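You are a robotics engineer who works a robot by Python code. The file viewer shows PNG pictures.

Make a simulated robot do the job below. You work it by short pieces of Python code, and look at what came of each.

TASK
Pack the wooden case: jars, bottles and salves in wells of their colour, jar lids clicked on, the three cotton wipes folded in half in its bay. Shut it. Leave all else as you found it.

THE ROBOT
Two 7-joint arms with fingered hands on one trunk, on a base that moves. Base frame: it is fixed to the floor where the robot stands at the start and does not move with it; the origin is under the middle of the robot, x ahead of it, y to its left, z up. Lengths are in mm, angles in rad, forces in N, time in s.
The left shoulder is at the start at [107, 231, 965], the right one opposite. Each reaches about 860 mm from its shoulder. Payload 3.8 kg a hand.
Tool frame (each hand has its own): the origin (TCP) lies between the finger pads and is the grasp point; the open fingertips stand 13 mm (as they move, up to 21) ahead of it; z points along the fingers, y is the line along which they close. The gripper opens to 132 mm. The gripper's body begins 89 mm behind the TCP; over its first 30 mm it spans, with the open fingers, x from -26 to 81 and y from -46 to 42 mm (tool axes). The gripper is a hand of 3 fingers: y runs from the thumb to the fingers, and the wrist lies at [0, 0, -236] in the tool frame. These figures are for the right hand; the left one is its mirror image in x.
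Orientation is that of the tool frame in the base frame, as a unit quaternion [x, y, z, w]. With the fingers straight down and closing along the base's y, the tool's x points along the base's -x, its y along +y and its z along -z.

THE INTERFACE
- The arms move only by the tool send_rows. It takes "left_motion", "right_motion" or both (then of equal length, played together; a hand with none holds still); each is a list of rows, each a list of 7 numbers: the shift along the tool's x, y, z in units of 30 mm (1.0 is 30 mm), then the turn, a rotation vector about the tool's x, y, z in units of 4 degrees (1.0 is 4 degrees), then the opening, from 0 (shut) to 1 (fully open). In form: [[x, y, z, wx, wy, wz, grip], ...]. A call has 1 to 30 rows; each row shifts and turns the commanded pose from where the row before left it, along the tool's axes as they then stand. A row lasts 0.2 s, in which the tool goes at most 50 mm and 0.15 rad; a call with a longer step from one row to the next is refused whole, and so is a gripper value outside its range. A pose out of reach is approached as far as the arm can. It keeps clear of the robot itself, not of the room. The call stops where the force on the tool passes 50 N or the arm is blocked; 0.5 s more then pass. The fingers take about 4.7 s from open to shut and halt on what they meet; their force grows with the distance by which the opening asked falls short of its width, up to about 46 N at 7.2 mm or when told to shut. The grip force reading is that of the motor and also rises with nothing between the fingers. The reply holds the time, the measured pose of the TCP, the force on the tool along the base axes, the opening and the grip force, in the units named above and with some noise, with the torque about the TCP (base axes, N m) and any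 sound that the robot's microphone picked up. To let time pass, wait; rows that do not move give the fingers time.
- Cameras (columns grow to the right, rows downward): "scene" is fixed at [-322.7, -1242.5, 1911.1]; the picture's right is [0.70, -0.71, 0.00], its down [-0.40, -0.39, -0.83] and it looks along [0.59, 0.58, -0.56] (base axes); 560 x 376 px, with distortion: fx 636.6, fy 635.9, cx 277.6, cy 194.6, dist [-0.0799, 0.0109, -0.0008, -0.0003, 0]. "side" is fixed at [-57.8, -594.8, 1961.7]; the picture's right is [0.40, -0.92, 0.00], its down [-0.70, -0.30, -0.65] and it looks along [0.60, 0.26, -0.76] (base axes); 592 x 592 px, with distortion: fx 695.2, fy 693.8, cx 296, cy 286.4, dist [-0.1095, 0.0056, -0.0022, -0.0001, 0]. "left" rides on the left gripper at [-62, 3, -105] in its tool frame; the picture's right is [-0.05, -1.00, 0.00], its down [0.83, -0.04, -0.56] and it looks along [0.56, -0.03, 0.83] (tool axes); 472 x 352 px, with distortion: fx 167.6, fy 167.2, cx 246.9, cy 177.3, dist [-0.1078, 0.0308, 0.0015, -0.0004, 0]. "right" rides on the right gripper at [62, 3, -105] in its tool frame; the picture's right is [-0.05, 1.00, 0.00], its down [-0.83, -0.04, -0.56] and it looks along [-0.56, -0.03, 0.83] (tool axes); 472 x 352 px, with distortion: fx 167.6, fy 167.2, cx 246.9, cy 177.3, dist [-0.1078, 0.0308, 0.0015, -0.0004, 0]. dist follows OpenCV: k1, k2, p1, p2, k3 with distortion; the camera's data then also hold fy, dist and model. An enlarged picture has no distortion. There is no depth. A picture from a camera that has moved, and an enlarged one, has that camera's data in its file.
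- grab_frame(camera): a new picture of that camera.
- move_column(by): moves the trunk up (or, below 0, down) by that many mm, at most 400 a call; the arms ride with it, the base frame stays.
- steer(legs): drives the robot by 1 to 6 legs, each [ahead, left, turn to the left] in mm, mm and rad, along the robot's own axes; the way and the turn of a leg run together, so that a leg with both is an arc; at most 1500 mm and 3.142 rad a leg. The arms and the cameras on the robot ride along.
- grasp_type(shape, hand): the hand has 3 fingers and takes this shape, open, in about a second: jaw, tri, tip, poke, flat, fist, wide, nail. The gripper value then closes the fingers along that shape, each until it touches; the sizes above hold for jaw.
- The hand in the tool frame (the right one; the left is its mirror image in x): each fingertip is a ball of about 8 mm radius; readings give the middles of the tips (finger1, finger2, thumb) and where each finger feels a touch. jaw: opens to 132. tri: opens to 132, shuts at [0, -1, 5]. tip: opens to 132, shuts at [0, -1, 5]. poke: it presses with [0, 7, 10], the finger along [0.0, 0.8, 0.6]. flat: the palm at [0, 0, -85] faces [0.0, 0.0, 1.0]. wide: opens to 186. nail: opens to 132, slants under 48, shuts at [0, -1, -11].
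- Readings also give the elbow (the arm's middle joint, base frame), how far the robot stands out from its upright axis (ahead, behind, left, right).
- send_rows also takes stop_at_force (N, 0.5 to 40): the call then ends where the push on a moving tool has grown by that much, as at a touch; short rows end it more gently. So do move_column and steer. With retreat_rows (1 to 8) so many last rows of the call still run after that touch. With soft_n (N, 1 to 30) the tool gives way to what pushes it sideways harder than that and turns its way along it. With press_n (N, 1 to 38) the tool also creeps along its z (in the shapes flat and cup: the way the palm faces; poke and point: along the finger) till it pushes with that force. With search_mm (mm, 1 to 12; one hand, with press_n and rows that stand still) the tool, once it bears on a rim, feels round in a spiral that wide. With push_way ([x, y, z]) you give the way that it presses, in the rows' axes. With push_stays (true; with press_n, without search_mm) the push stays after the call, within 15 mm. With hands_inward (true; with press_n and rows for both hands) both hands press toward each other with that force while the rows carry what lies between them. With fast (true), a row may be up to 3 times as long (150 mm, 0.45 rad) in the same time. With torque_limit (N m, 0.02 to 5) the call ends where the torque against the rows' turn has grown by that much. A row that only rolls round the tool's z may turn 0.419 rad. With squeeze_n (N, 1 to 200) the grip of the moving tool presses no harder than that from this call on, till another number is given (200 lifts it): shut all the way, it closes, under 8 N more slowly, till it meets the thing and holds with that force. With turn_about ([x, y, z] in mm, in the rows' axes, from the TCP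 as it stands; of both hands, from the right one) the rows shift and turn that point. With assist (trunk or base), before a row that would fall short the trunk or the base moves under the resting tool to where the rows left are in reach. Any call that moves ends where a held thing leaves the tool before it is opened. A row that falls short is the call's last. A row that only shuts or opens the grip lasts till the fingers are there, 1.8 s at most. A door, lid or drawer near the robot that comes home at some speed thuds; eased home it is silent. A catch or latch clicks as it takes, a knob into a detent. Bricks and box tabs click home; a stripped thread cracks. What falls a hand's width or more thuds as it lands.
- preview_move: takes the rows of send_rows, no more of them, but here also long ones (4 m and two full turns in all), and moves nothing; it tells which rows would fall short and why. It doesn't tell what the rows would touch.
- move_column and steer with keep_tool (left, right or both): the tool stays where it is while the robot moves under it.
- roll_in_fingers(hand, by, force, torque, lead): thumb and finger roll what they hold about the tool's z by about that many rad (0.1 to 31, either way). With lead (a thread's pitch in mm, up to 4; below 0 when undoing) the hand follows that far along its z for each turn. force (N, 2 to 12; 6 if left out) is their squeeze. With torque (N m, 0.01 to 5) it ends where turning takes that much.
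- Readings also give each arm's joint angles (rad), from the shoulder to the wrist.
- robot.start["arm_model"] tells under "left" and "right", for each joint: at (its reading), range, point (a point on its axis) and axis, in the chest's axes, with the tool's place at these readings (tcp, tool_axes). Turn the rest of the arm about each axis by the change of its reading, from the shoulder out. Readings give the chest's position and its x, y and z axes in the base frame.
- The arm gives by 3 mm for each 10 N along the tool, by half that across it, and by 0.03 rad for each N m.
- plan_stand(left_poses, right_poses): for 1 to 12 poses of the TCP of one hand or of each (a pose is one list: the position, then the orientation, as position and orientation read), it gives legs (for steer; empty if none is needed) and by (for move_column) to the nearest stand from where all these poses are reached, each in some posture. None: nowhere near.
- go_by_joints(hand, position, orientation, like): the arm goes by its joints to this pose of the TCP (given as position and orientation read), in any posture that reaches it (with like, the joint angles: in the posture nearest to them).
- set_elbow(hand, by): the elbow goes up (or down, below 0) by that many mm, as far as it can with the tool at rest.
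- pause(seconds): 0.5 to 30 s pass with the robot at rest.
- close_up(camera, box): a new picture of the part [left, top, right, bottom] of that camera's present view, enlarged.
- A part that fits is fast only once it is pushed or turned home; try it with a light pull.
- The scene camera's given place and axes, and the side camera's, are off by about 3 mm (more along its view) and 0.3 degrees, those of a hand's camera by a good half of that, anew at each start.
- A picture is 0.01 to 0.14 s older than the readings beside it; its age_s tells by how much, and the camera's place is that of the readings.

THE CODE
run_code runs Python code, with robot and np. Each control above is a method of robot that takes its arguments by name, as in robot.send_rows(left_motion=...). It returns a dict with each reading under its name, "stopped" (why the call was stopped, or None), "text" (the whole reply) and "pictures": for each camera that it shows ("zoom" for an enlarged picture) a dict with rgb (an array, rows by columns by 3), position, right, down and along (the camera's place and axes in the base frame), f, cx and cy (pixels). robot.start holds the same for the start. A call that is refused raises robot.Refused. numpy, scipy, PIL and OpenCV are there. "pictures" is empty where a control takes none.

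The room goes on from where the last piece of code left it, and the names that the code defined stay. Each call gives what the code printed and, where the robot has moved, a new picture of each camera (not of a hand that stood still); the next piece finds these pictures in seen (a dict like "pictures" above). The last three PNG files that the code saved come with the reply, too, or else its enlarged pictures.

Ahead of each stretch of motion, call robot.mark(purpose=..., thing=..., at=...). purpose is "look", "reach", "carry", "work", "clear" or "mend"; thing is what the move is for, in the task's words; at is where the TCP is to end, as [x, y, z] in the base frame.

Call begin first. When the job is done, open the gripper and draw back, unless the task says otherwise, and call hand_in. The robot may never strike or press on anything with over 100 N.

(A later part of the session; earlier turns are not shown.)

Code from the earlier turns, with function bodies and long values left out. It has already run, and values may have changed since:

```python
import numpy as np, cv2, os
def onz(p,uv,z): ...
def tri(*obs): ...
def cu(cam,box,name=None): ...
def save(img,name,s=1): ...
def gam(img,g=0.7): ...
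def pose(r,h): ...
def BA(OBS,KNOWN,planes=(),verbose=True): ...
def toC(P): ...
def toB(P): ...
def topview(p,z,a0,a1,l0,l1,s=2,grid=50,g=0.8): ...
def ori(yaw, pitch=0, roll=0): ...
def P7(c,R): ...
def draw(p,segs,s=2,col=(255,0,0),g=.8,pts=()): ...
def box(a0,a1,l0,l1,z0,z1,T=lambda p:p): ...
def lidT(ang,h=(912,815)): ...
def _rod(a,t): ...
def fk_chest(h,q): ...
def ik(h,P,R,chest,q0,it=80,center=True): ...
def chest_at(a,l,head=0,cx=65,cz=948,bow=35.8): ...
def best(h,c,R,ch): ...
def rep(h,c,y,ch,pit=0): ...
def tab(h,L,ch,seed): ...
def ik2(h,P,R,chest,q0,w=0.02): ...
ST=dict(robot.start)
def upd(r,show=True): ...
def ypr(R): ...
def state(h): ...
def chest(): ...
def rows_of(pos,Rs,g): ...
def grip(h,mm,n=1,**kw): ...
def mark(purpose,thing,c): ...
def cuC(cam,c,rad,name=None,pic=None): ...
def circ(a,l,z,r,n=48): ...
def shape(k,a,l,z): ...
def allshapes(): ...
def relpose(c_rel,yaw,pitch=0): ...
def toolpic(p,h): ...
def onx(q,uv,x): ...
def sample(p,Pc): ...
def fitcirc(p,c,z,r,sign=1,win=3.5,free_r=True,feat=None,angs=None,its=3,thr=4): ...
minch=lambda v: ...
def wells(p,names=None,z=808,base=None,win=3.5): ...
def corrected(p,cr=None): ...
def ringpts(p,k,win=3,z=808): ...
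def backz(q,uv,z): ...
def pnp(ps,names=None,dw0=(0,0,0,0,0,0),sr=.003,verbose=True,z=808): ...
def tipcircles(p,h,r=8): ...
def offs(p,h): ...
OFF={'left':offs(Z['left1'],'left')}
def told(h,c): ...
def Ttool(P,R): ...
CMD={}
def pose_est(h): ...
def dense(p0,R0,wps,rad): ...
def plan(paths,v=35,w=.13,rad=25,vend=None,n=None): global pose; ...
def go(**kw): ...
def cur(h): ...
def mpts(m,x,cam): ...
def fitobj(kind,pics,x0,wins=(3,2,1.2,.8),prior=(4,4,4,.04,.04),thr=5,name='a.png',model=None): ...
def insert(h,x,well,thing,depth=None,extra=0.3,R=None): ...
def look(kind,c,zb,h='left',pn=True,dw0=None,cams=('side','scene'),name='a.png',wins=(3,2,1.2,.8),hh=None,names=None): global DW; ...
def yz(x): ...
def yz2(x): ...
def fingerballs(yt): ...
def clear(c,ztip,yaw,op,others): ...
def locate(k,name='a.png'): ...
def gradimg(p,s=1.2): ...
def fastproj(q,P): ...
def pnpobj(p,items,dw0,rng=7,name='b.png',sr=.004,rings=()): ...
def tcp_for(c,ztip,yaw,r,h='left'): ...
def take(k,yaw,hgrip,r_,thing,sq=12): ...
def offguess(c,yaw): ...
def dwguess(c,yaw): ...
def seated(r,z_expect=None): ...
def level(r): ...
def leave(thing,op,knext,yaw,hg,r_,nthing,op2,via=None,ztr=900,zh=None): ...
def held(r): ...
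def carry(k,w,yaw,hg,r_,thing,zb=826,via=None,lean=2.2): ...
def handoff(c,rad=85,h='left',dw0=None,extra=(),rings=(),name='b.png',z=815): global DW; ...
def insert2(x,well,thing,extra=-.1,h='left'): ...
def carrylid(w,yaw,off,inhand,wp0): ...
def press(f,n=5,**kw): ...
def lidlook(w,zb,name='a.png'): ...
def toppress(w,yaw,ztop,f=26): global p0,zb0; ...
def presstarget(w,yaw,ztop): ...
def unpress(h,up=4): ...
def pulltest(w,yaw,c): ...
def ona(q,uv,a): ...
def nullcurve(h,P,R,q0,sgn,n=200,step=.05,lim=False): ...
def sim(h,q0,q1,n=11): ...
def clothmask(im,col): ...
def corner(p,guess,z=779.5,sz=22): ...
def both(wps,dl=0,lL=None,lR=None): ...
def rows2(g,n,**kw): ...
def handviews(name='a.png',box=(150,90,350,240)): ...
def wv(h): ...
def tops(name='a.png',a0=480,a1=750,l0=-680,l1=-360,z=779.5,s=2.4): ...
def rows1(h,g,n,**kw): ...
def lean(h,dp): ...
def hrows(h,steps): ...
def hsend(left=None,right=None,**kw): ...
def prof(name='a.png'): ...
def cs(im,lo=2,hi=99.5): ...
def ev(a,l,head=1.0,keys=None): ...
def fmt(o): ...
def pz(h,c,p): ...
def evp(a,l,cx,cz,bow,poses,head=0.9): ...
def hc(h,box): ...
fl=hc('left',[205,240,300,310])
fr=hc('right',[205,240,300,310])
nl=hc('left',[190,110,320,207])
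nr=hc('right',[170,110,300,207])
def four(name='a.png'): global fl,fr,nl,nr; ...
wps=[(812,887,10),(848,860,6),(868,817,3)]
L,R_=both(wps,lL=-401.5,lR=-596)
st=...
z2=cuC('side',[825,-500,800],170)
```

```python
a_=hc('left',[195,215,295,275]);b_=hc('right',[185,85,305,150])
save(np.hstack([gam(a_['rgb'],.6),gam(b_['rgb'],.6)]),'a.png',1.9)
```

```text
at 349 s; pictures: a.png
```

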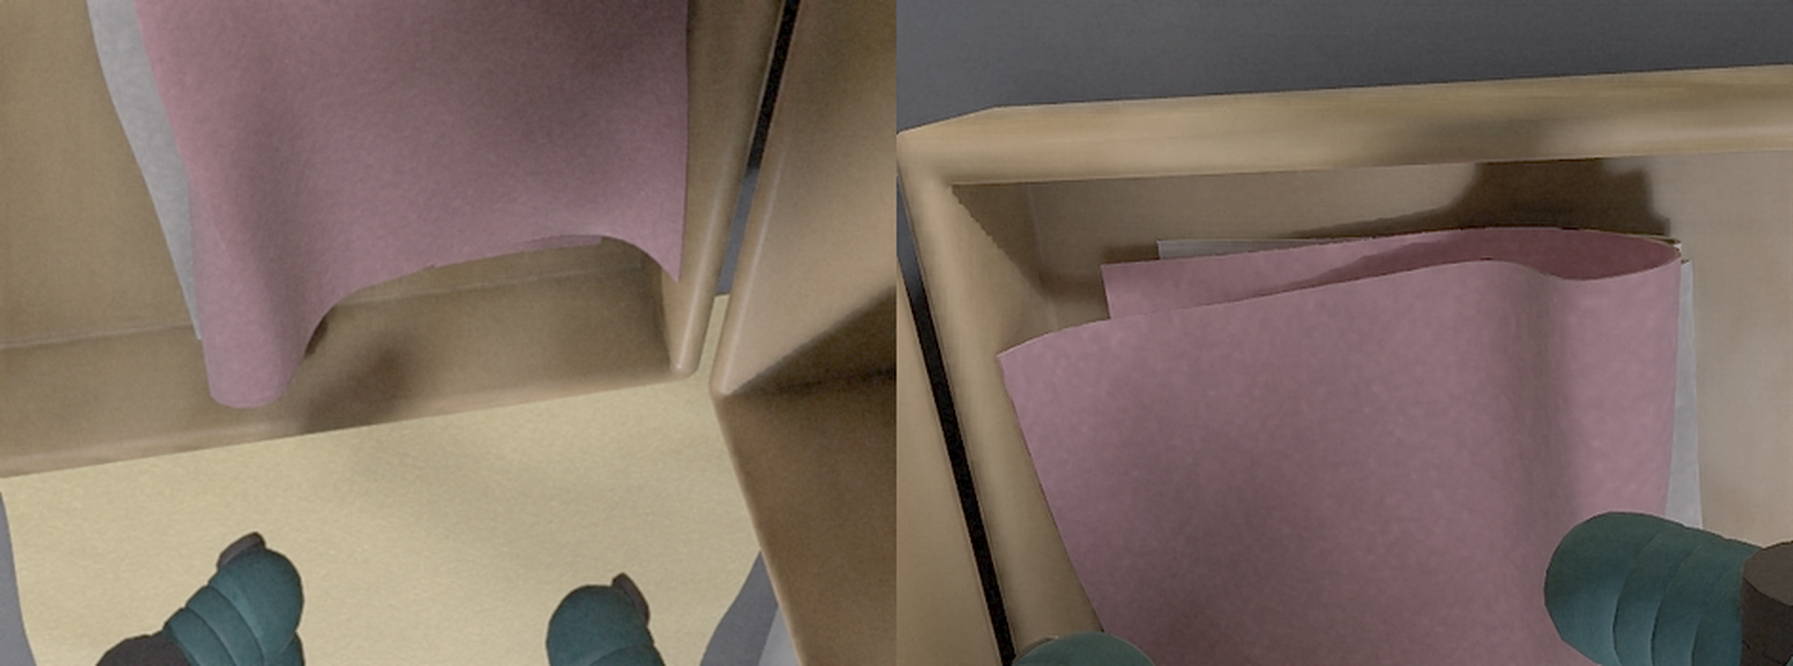

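```python
s=1.9;W0=472*s
for nm,u,v in[('corner',(680,281),(997,354)),('loop top',(245,405),(1600,280)),('low corner',(602,243),(1102,265)),('rim corner',(685,372),(945,180))]:
    X,e=tri((corrected(a_),np.array(u)/s),(corrected(b_),(np.array(v)-[W0,0])/s));print(nm,toC(X),e.round(1))
CMD.clear()
OFF['left']=np.array([-5.5,-2.,-3.]);OFF['right']=np.array([-3.3,-2.,-2.])
L=[(told('left',[785,-530,885]),ori(90,5)),(told('left',[757,-680,868]),ori(90,-3)),(told('left',[757,-688,835]),ori(90,-6))]
R_=[(told('right',[785,-730,885]),ori(90,5)),(told('right',[757,-880,868]),ori(90,-3)),(told('right',[757,-888,835]),ori(90,-6))]
go(left=L,right=R_,gl=50,gr=50,v=[34,34,16],rad=30,preview=True)
```

```text
corner [ 905.3 -611.   807.8] [0.6 0.6]
loop top [ 811.1 -622.3  815.4] [1.3 1.3]
low corner [ 893.3 -620.4  788.9] [0.3 0.3]
rim corner [ 906.8 -636.5  812.8] [0.9 0.9]
13 rows; every row is in reach
left fingertips at the last pose, as now bent (base frame): [[569.0, -819.0, 837.0], [564.0, -842.0, 837.0], [622.0, -843.0, 832.0]]
right fingertips at the last pose, as now bent (base frame): [[517.0, -1035.0, 834.0], [523.0, -1012.0, 834.0], [575.0, -1036.0, 829.0]]
at 349 s; pictures: scene, side
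```

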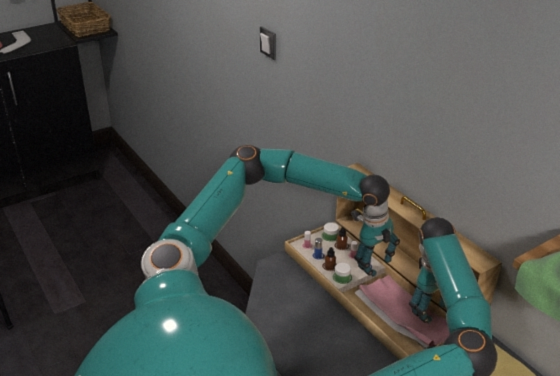

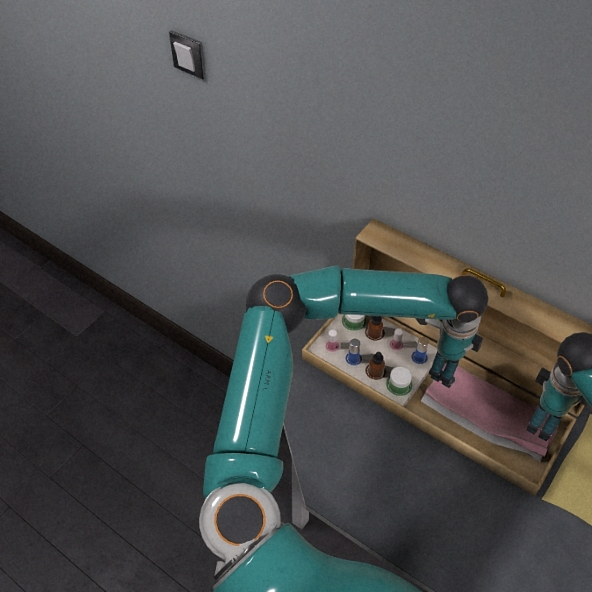

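```python
z=cu('scene',[470,225,560,345]);z['cam']='scene';save(gam(z['rgb'],.8),'a.png',1.6);print(z['rgb'].shape)
```

```text
(375, 560, 3)
at 349 s; pictures: a.png
```

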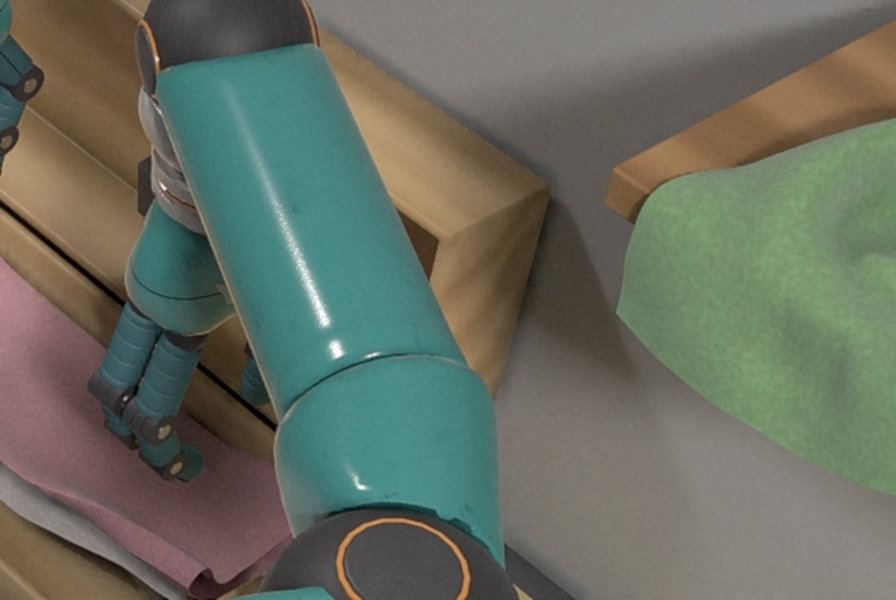

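```python
q=corrected(z)
for u in[(617,312),(660,365),(760,435),(890,495),(606,200),(632,220)]:
    print(u,[ona(q,np.array(u)/1.6,a).round().tolist() for a in(720,740,765,790)])
```

```text
(617, 312) [[720.0, -845.0, 1196.0], [740.0, -833.0, 1177.0], [765.0, -819.0, 1154.0], [790.0, -804.0, 1130.0]]
(660, 365) [[720.0, -865.0, 1187.0], [740.0, -854.0, 1168.0], [765.0, -840.0, 1145.0], [790.0, -826.0, 1121.0]]
(760, 435) [[720.0, -905.0, 1188.0], [740.0, -895.0, 1169.0], [765.0, -882.0, 1145.0], [790.0, -870.0, 1121.0]]
(890, 495) [[720.0, -950.0, 1199.0], [740.0, -941.0, 1181.0], [765.0, -930.0, 1157.0], [790.0, -920.0, 1134.0]]
(606, 200) [[720.0, -830.0, 1235.0], [740.0, -818.0, 1217.0], [765.0, -803.0, 1195.0], [790.0, -788.0, 1173.0]]
(632, 220) [[720.0, -841.0, 1234.0], [740.0, -829.0, 1216.0], [765.0, -815.0, 1194.0], [790.0, -800.0, 1172.0]]
at 349 s; pictures: none, as the robot has not moved
```

```python
CMD.clear()
mark('reach','yellow cotton wipe',[748,-788,800])
L=[(told('left',[772,-495,872]),ori(90,5)),(told('left',[748,-600,860]),ori(90,1)),(told('left',[748,-688,846]),ori(90,-3)),(told('left',[748,-688,808]),ori(90,-6))]
R_=[(told('right',[772,-692,846]),ori(90,5)),(told('right',[748,-795,824]),ori(90,1)),(told('right',[748,-888,815]),ori(90,-3)),(told('right',[748,-888,808]),ori(90,-6))]
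go(left=L,right=R_,gl=50,gr=50,v=[32,32,28,14],rad=20,preview=True)
r=go(left=L,right=R_,gl=50,gr=50,v=[32,32,28,14],rad=20)
tops('a.png',700,860,-945,-630,780,2.8)
```

```text
15 rows; every row is in reach
left fingertips at the last pose, as now bent (base frame): [[560.0, -816.0, 810.0], [555.0, -840.0, 810.0], [613.0, -841.0, 805.0]]
right fingertips at the last pose, as now bent (base frame): [[509.0, -1033.0, 807.0], [515.0, -1010.0, 807.0], [567.0, -1034.0, 802.0]]
t 352.5 stopped: None
   | left joints allow a turn about the tool's z of: [4.014, -1.92]
   | right joints allow a turn about the tool's z of: [5.411, -0.524]
  left [ 753.4 -686.8  812.2] ypr [89.9 -6.  -0.2] F [ 0.   0.  -0.2] w 49.1 gf 0.1 marg 0.53 q [2.25, 0.22, -1.58, 0.88, -1.21, 1.48, 1.1] el [ 621.5 -434.  1080.9]
  right [ 750.7 -885.7  809.1] ypr [90.1 -6.   0.1] F [-0.  -0.4  0.4] w 49.3 gf 0.1 marg 0.44 q [1.77, 1.4, -1.24, 1.63, 1.71, -1.57, -2.5] el [  520.6 -1041.3  1067.1]
at 353 s; pictures: scene, right, left, side, a.png
```

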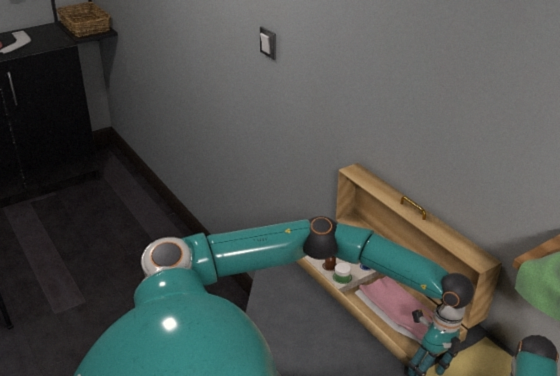

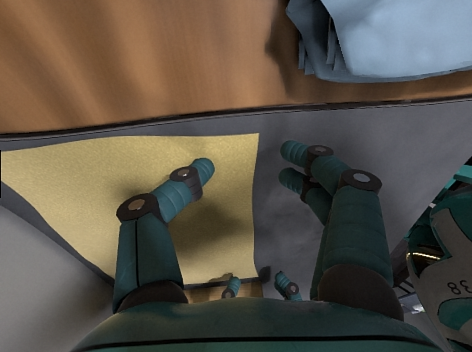

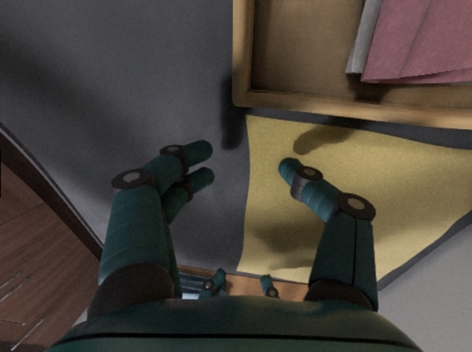

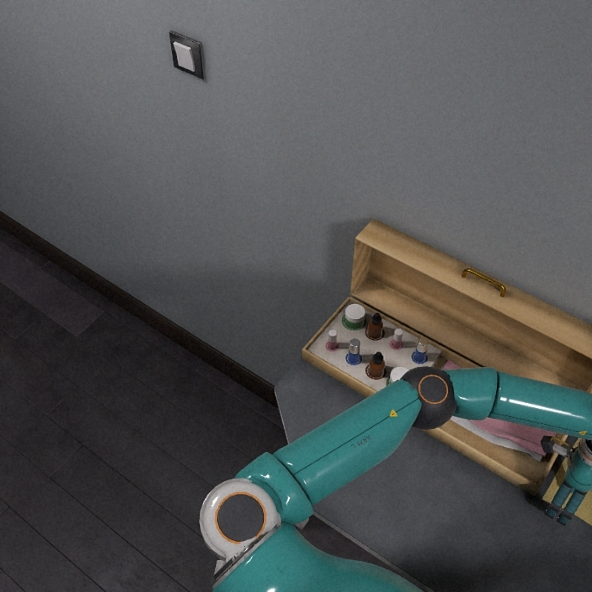

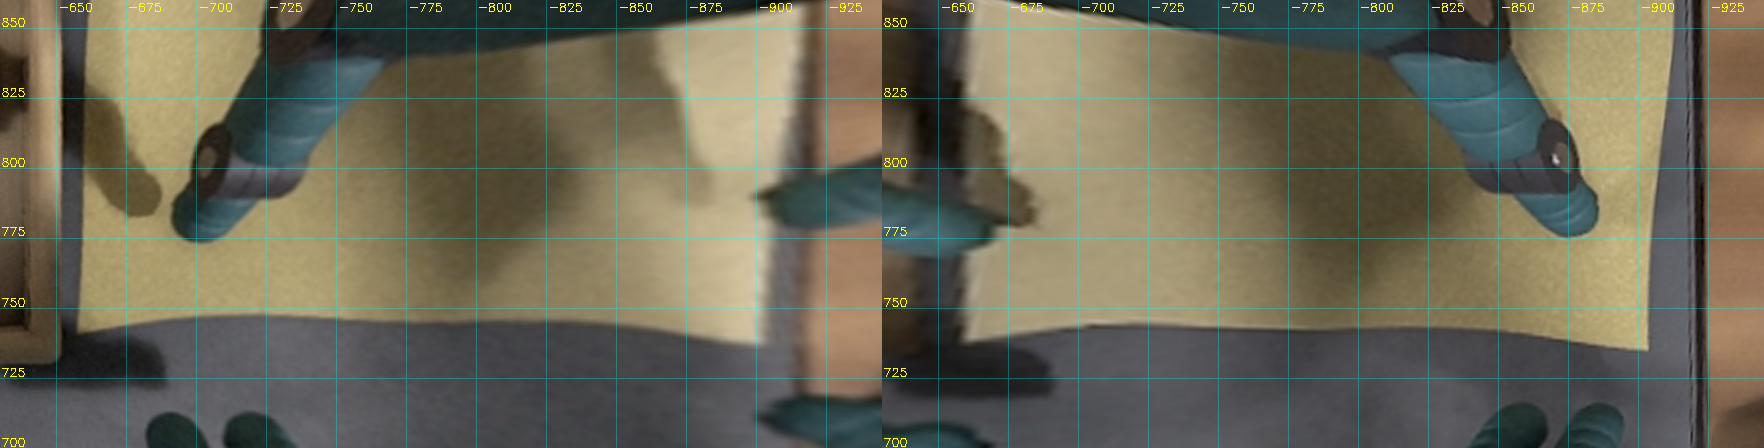

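```python
tl=told('left',[748,-686,0]);tl[2]=803
tr=told('right',[745,-882,0]);tr[2]=802.5
r=go(left=[(tl,ori(90,-7))],right=[(tr,ori(90,-7))],v=7,show=False)
r=rows2(50,3,press_n=3)
mark('work','yellow cotton wipe',[468,-783,799])
r=robot.steer(legs=[[-237,1,0]]);upd(r);CMD.clear()
print(toC([*ST['robot x, y, heading'][:2],0]),ST['robot x, y, heading'][2])
tops('a.png',460,760,-945,-630,780,2.4)
```

```text
t 354.6 stopped: None
   | left joints allow a turn about the tool's z of: [4.014, -1.92]
   | right joints allow a turn about the tool's z of: [5.411, -0.524]
  left [ 753.8 -684.5  803.1] ypr [90.1 -6.6 -0. ] F [ 0.1 -0.5  2.6] w 49.5 gf 0.1 marg 0.53 q [2.23, 0.22, -1.58, 0.87, -1.21, 1.48, 1.09] el [ 621.7 -433.8 1074. ]
  right [ 747.4 -879.5  800.7] ypr [90.  -7.1  0.4] F [-0.1 -0.6  3.3] w 51.0 gf 0.0 marg 0.44 q [1.76, 1.38, -1.24, 1.63, 1.72, -1.57, -2.49] el [  524.2 -1038.8  1062.8]
     right_touch [None, None, [4.1, -36.5, 12.6]]
[[-12.3, 32.6, 5.2], [12.4, 33.3, 4.6], [0.5, -33.6, 4.4]] [[13.2, 32.6, 4.6], [-11.3, 32.7, 5.3], [-0.3, -34.6, 3.3]]
t 357.0 stopped: None
  left [ 512.3 -680.2  803.1] ypr [90.4 -6.9 -0.2] F [-1.6  0.1  3.2] w 48.6 gf 0.1 marg 0.53 q [2.23, 0.22, -1.58, 0.87, -1.21, 1.48, 1.09] el [ 381.2 -430.4 1073.8]
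  right [ 508.  -874.4  801. ] ypr [90.4 -7.2  0.3] F [-1.4 -0.4  2.8] w 49.8 gf 0.0 marg 0.44 q [1.76, 1.38, -1.24, 1.63, 1.72, -1.57, -2.49] el [  286.6 -1035.3  1063.2]
     right_touch [None, None, [5.3, -36.5, 13.5]]
[ -16.8 -552.5    0. ] -0.217
at 357 s; pictures: scene, right, left, side, a.png
```

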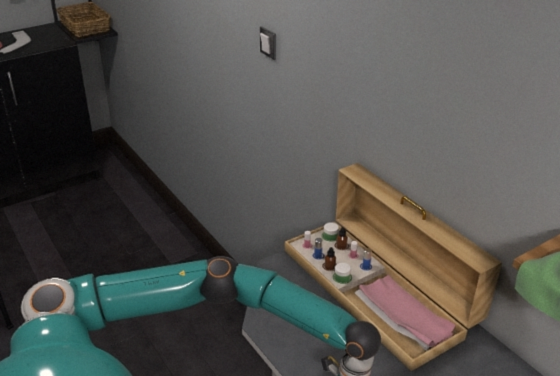

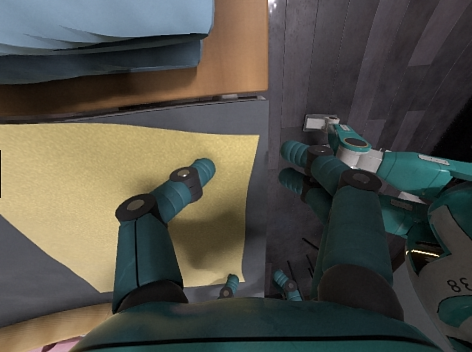

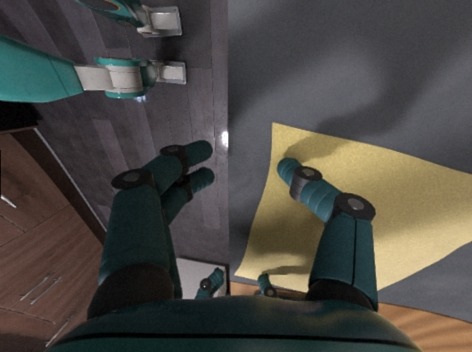

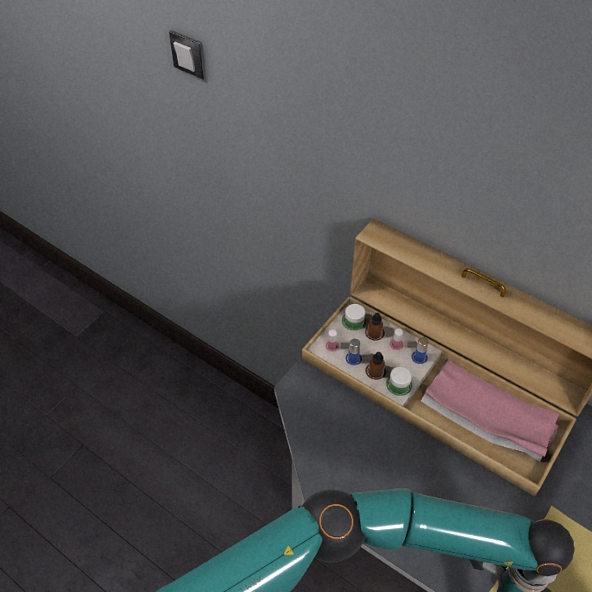

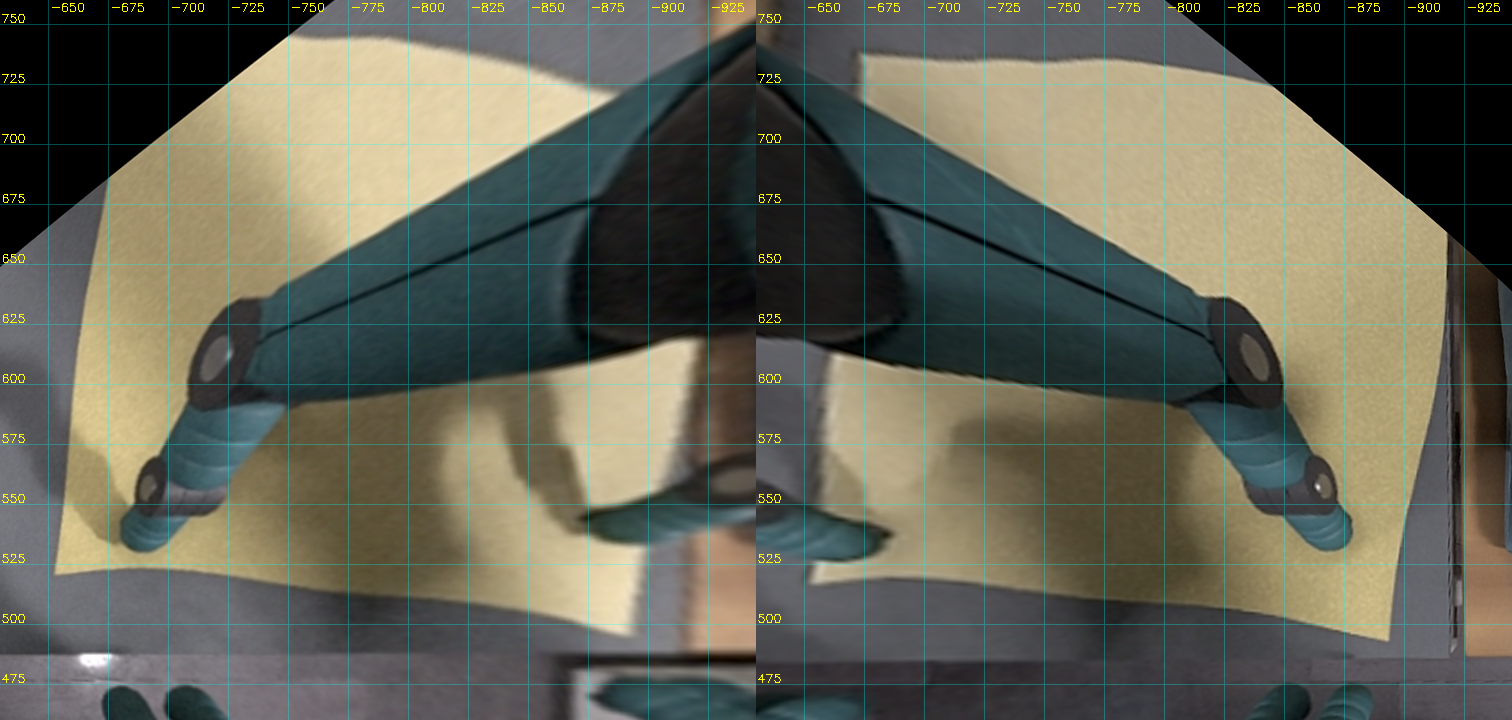

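```python
pl=cur('left')
r=go(left=[(pl+[3,0,10],None),(pl+[22,0,10],None),(pl+[25,0,0],None)],v=[8,14,7],rad=6,show=False)
r=rows2(50,3,press_n=3.5)
pl,pr=cur('left'),cur('right')
r=go(left=[(pl+[-64,0,0],None)],right=[(pr+[-37,0,0],None)],v=10,press_n=3.5)
tops('a.png',440,600,-945,-630,780,2.6)
four('b.png')
```

```text
t 359.5 stopped: None
   | left joints allow a turn about the tool's z of: [3.84, -2.094]
   | right joints allow a turn about the tool's z of: [5.411, -0.524]
  left [ 538.6 -680.1  804.3] ypr [90.6 -6.6 -0.2] F [-0.3  0.9  3.4] w 48.5 gf 0.0 marg 0.49 q [2.22, 0.13, -1.58, 0.64, -1.21, 1.52, 0.96] el [ 371. -454. 1065.]
     left_touch [None, None, [-5.3, -36.5, 14.2]]
  right [ 507.6 -874.5  801.3] ypr [90.4 -7.1  0.2] F [-0.9 -0.5  2.7] w 50.8 gf 0.1 marg 0.44 q [1.76, 1.38, -1.24, 1.63, 1.72, -1.57, -2.49] el [  285.9 -1035.4  1063.1]
     right_touch [None, None, [5.2, -37.4, 14.5]]
[[-12.3, 32.6, 5.2], [12.4, 33.3, 4.6], [0.0, -32.4, 3.6]] [[13.2, 32.6, 4.6], [-11.3, 32.7, 5.3], [-0.8, -34.9, 3.7]]
t 361.5 stopped: None
   | left joints allow a turn about the tool's z of: [4.189, -2.269]
   | right joints allow a turn about the tool's z of: [5.411, -0.524]
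  left [ 474.4 -680.3  801.9] ypr [90.4 -6.7 -0.2] F [ 1.7 -0.   2.5] w 50.7 gf 0.0 marg 0.59 q [2.24, 0.3, -1.58, 1.12, -1.22, 1.42, 1.26] el [ 387.2 -407.3 1084.2]
     left_touch [None, None, [-5.4, -39.0, 13.7]]
  right [ 472.  -874.6  801.1] ypr [90.4 -7.1  0.3] F [0.7 0.3 2.1] w 50.0 gf 0.0 marg 0.47 q [1.72, 1.48, -1.22, 1.8, 1.73, -1.54, -2.42] el [  262.2 -1053.3  1069.9]
     right_touch [None, None, [5.1, -38.2, 13.7]]
at 362 s; pictures: scene, right, left, side, a.png, b.png
```

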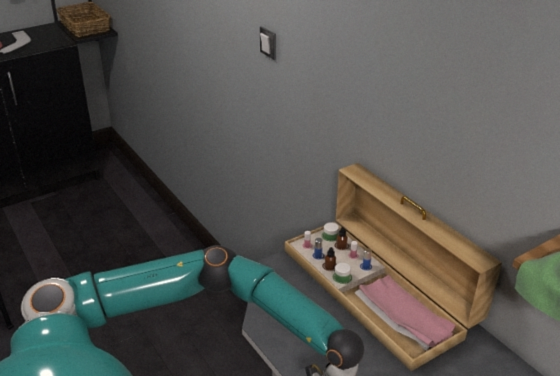

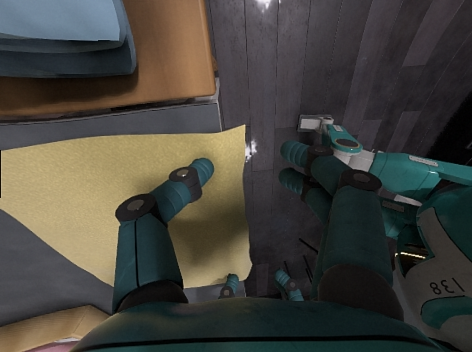

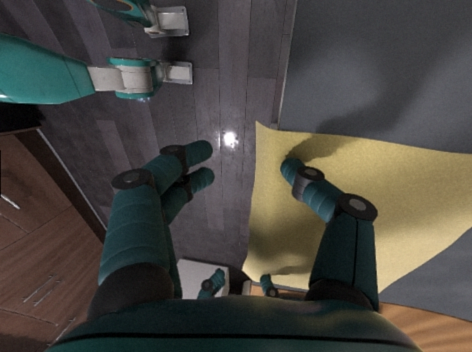

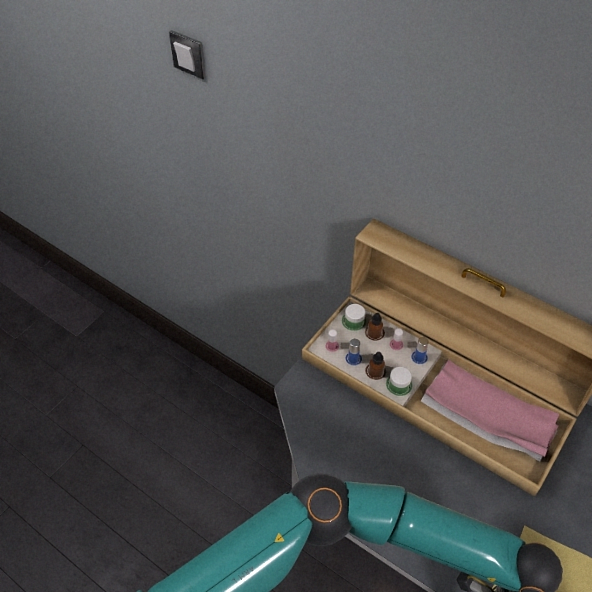

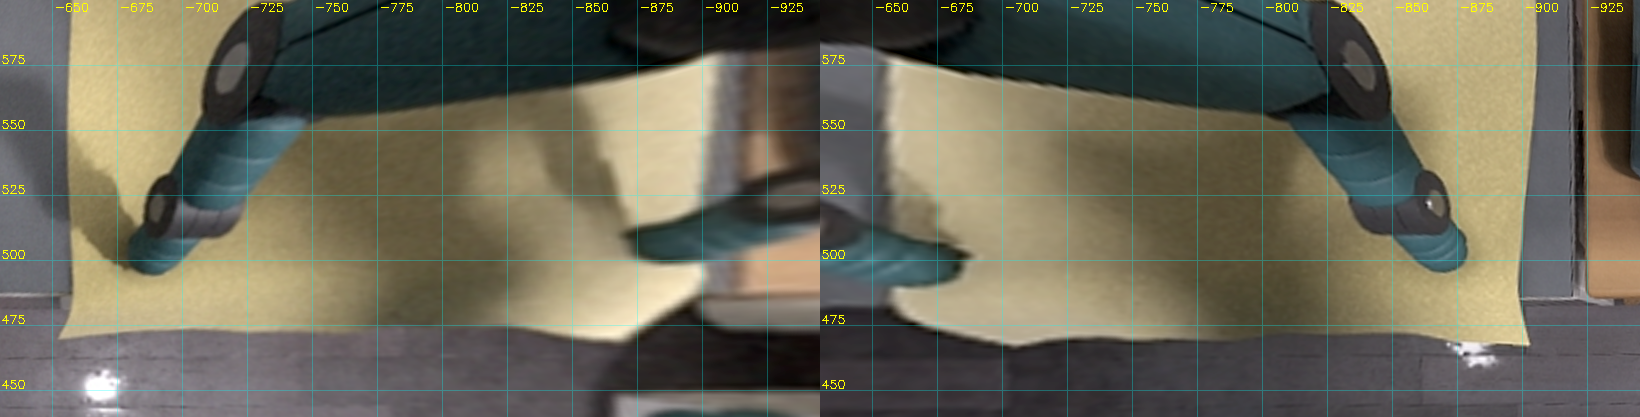

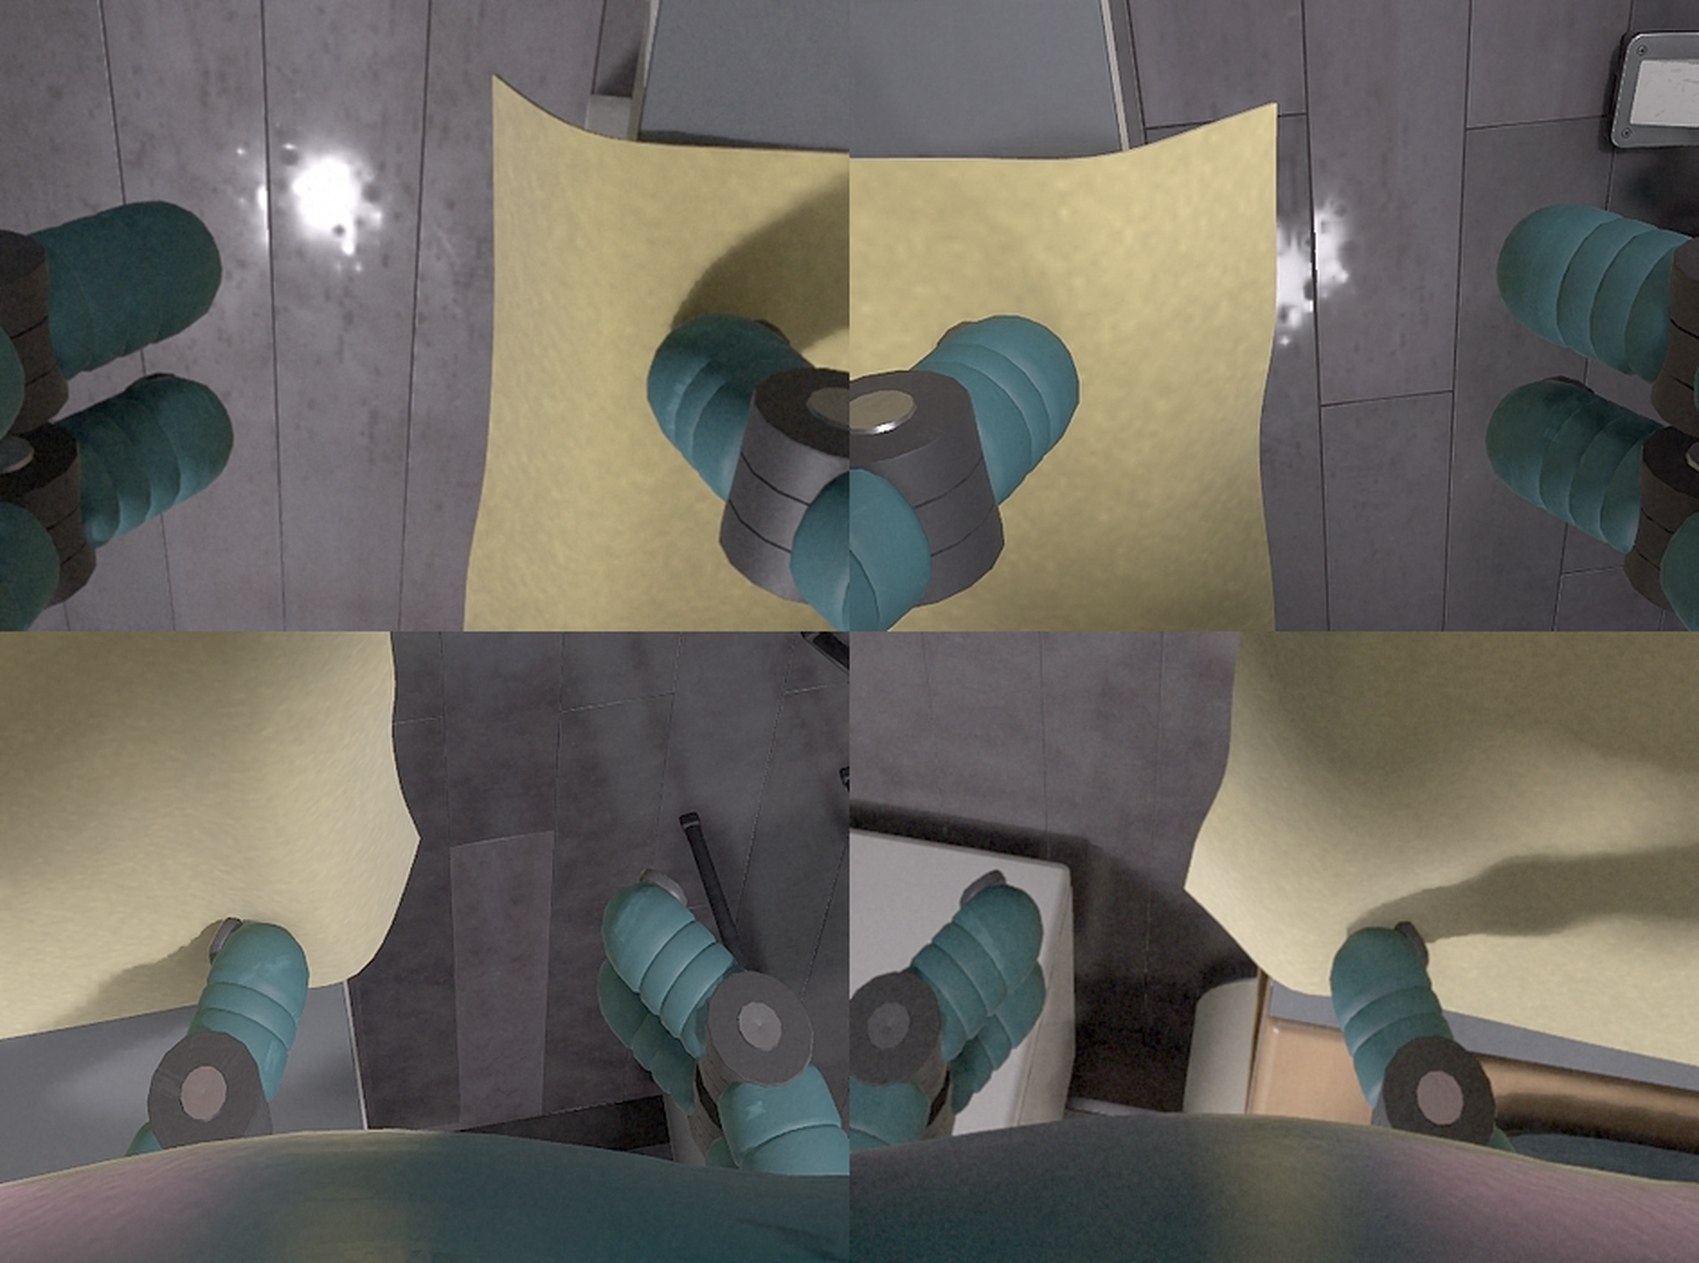

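```python
s=1.8;W0=472*s;H0=351*s
X,e=tri((corrected(nl),np.array([493,74])/s),(corrected(fr),np.array([420,838-H0])/s));print('left corner',toC(X),e)
X,e=tri((corrected(nr),np.array([1277-W0,102])/s),(corrected(fl),np.array([1184-W0,888-H0])/s));print('right corner',toC(X),e)
X,e=tri((corrected(nl),np.array([492,400])/s),(corrected(fr),np.array([394,745-H0])/s));print('left in',toC(X),e)
X,e=tri((corrected(nr),np.array([1261-W0,450])/s),(corrected(fl),np.array([1226-W0,770-H0])/s));print('right in',toC(X),e)
print('table edge',toC(onz(corrected(nl),np.array([630,120])/s,778)),toC(onz(corrected(nr),np.array([1129-W0,140])/s,779)))
```

```text
left corner [ 466.7 -658.5  755.8] [2.6 2.6]
right corner [ 467.3 -898.3  765.7] [1.9 1.9]
left in [ 471.4 -705.9  763.3] [2.6 2.6]
right in [ 473.  -847.1  770.1] [2.1 2.1]
table edge [ 486.9 -656.4  778. ] [ 484.4 -899.2  779. ]
at 362 s; pictures: none, as the robot has not moved
```

```python
CMD.clear()
OFF['left']=np.array([-5.5,-2.,-2.5])
mark('reach','yellow cotton wipe',[503,-778,813])
wps=[(470,809,-4),(474,790,22),(480,773,38),(503.5,773,38),(503,813,38)]
L,R_=both(wps,lL=-679,lR=-877)
go(left=L,right=R_,gl=62,gr=62,v=[9,12,12,8,8],w=.11,rad=3,preview=True)
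r=go(left=L,right=R_,gl=62,gr=62,v=[9,12,12,8,8],w=.11,rad=3)
four()
```

```text
18 rows; every row is in reach
left fingertips at the last pose, as now bent (base frame): [[328.0, -755.0, 789.0], [323.0, -778.0, 790.0], [377.0, -778.0, 832.0]]
right fingertips at the last pose, as now bent (base frame): [[278.0, -971.0, 790.0], [283.0, -948.0, 790.0], [332.0, -971.0, 832.0]]
t 365.4 stopped: None
   | left joints allow a turn about the tool's z of: [5.061, -1.571]
   | right joints allow a turn about the tool's z of: [4.887, -1.047]
  left [ 506.8 -677.1  813.4] ypr [89.9 37.5 -0.2] F [-0.1 -0.2 -0.5] w 61.5 gf 0.0 marg 0.50 q [2.46, 0.31, -1.86, 1.67, -1.92, 1.2, 2.03] el [ 369.1 -418.7 1152.1]
  right [ 506.  -875.   813.7] ypr [89.9 37.7 -0. ] F [-0.5 -0.8 -2. ] w 61.5 gf 0.0 marg 0.19 q [1.48, 1.76, -1.17, 2.33, 0.88, -0.96, -1.86] el [  178.6 -1092.5  1093.8]
at 365 s; pictures: scene, right, left, side, a.png
```

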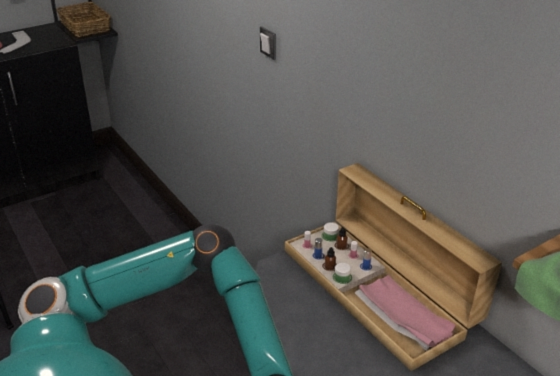

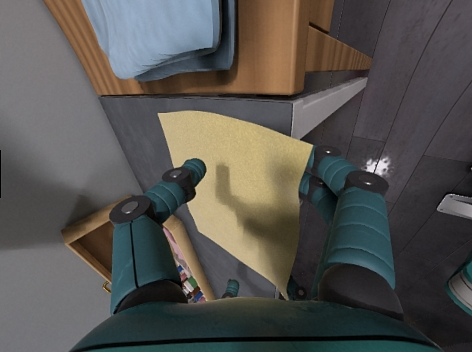

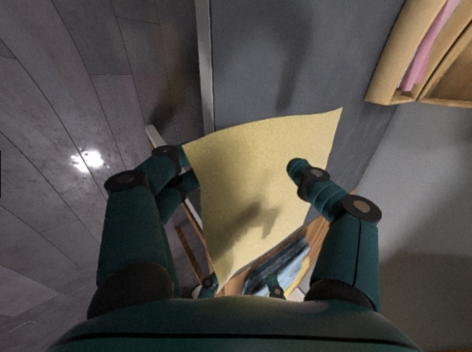

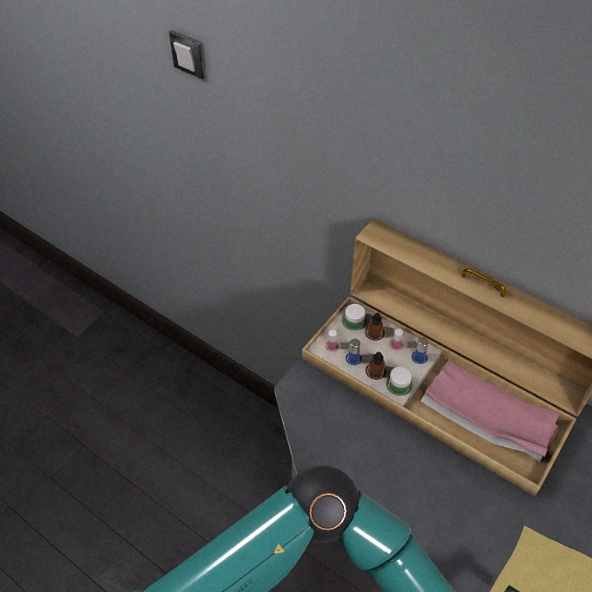

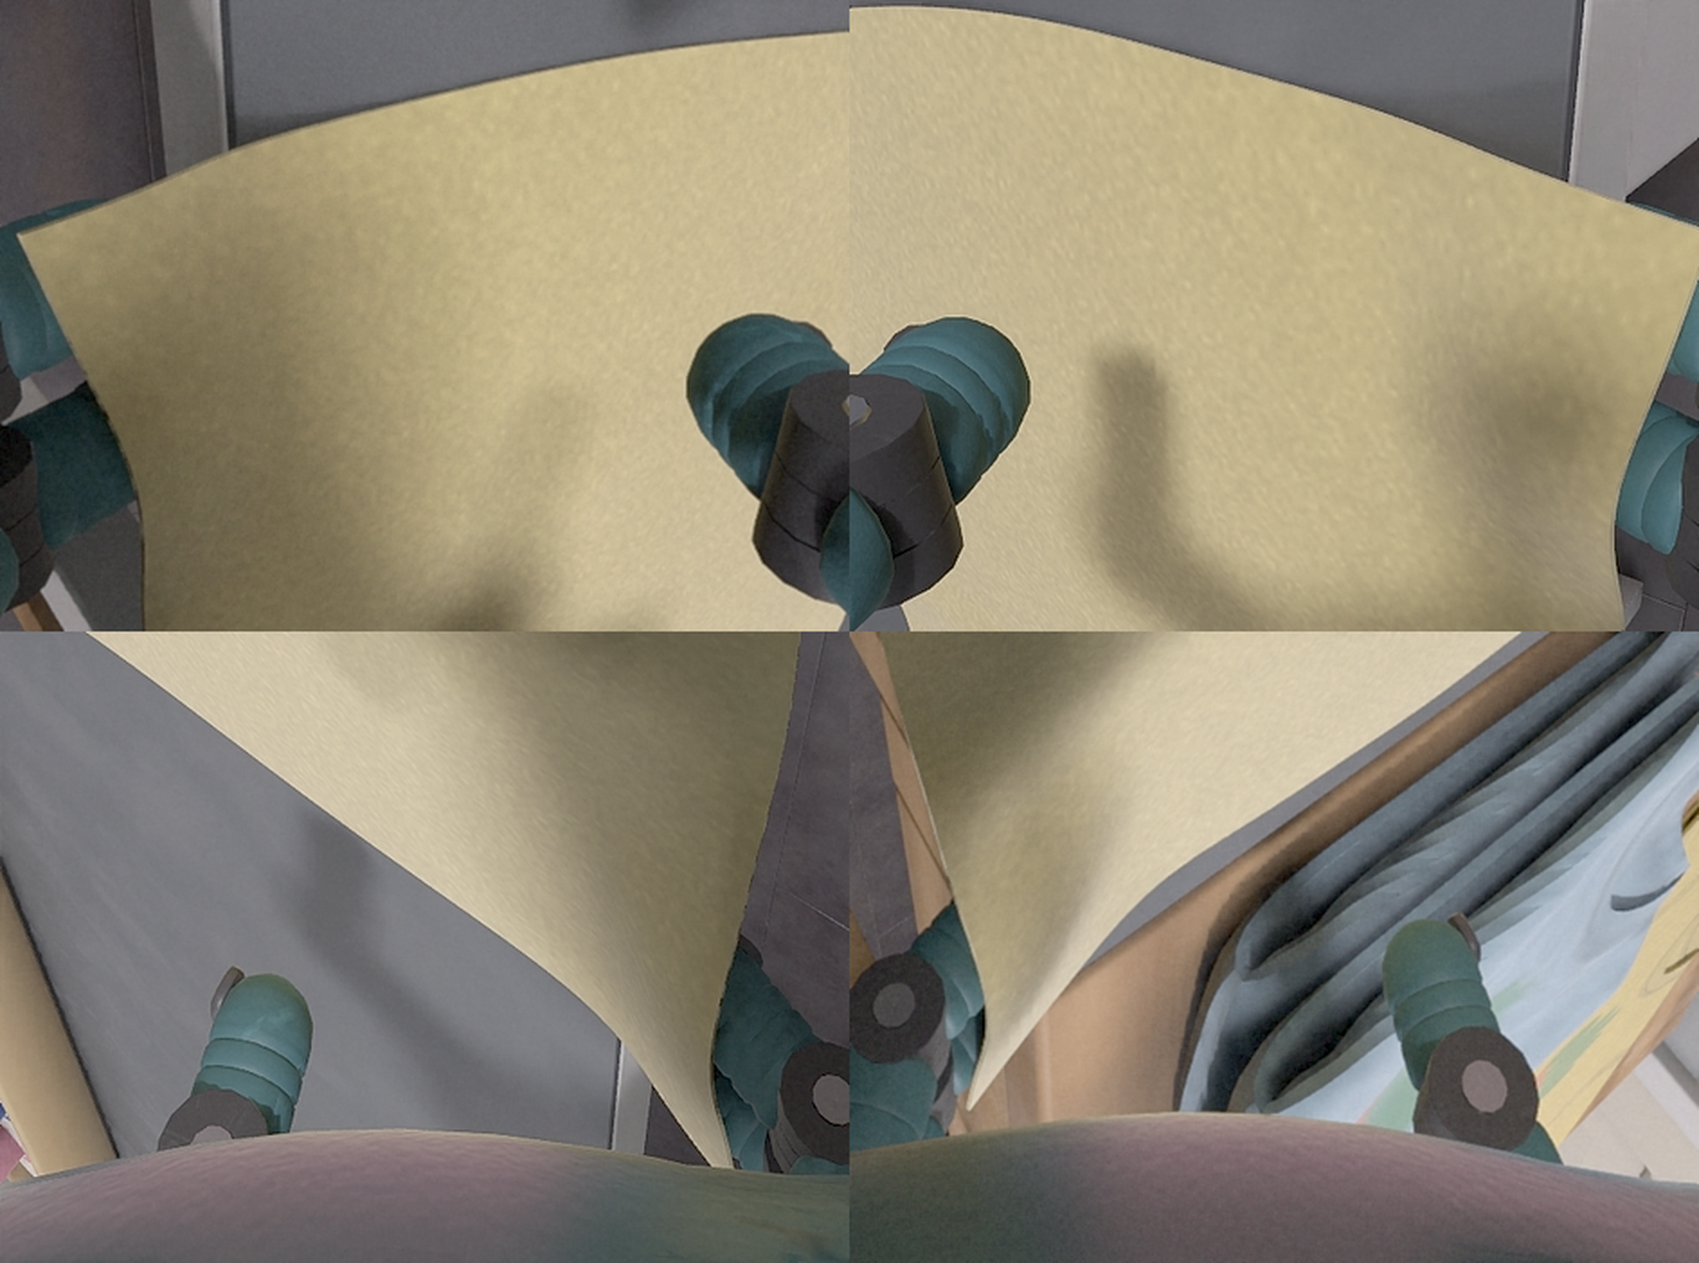

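```python
mark('work','yellow cotton wipe',[478,-778,797])
c,s_=np.cos(np.radians(38)),np.sin(np.radians(38))
st=[(-2.58*c,0,-2.58*s_+(0.8 if i<4 else 0),0,max(0,62-5.17*(i+1))) for i in range(12)];st[-1]=(*st[-1][:4],0)
r=hsend(left=st,right=st,squeeze_n=12)
r=grip(['left','right'],0,2,squeeze_n=12)
print(ST['left_fingertips'],ST['right_fingertips'])
four()
```

```text
t 368.3 stopped: None
   | left joints allow a turn about the tool's z of: [5.236, -1.571]
   | right joints allow a turn about the tool's z of: [6.109, -1.222]
  left [ 483.  -677.   798.1] ypr [89.9 37.5 -0.2] F [ 0.3 -0.4 -0.8] w 0.0 gf 0.1 marg 0.52 q [2.45, 0.28, -1.87, 1.73, -1.96, 1.23, 2.12] el [ 368.7 -425.7 1145.1]
  right [ 481.2 -874.9  797.8] ypr [89.9 37.7 -0. ] F [-0.2 -0.9 -1.3] w 0.0 gf 0.0 marg 0.12 q [1.41, 1.8, -1.19, 2.4, 0.78, -0.95, -1.77] el [  168.  -1095.6  1096. ]
t 369.2 stopped: None
   | left joints allow a turn about the tool's z of: [5.236, -1.571]
   | right joints allow a turn about the tool's z of: [6.109, -1.222]
  left [ 483.  -677.5  797.8] ypr [89.9 37.6 -0.3] F [ 0.8 -1.   0.1] w 0.0 gf 12.4 marg 0.52 q [2.45, 0.28, -1.87, 1.73, -1.96, 1.23, 2.12] el [ 368.7 -425.7 1145.1]
  right [ 481.5 -874.9  798.1] ypr [89.9 37.7 -0. ] F [-0.2 -0.5 -1.4] w 0.0 gf 8.6 marg 0.12 q [1.41, 1.8, -1.19, 2.4, 0.78, -0.95, -1.77] el [  168.  -1095.6  1096. ]
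[[-12.0, 6.1, 7.4], [11.2, 4.0, 4.2], [-0.1, -7.9, 4.9]] [[12.5, 3.8, 5.9], [-11.8, 5.0, 6.8], [0.2, -8.9, 5.2]]
at 369 s; pictures: scene, right, left, side, a.png
```

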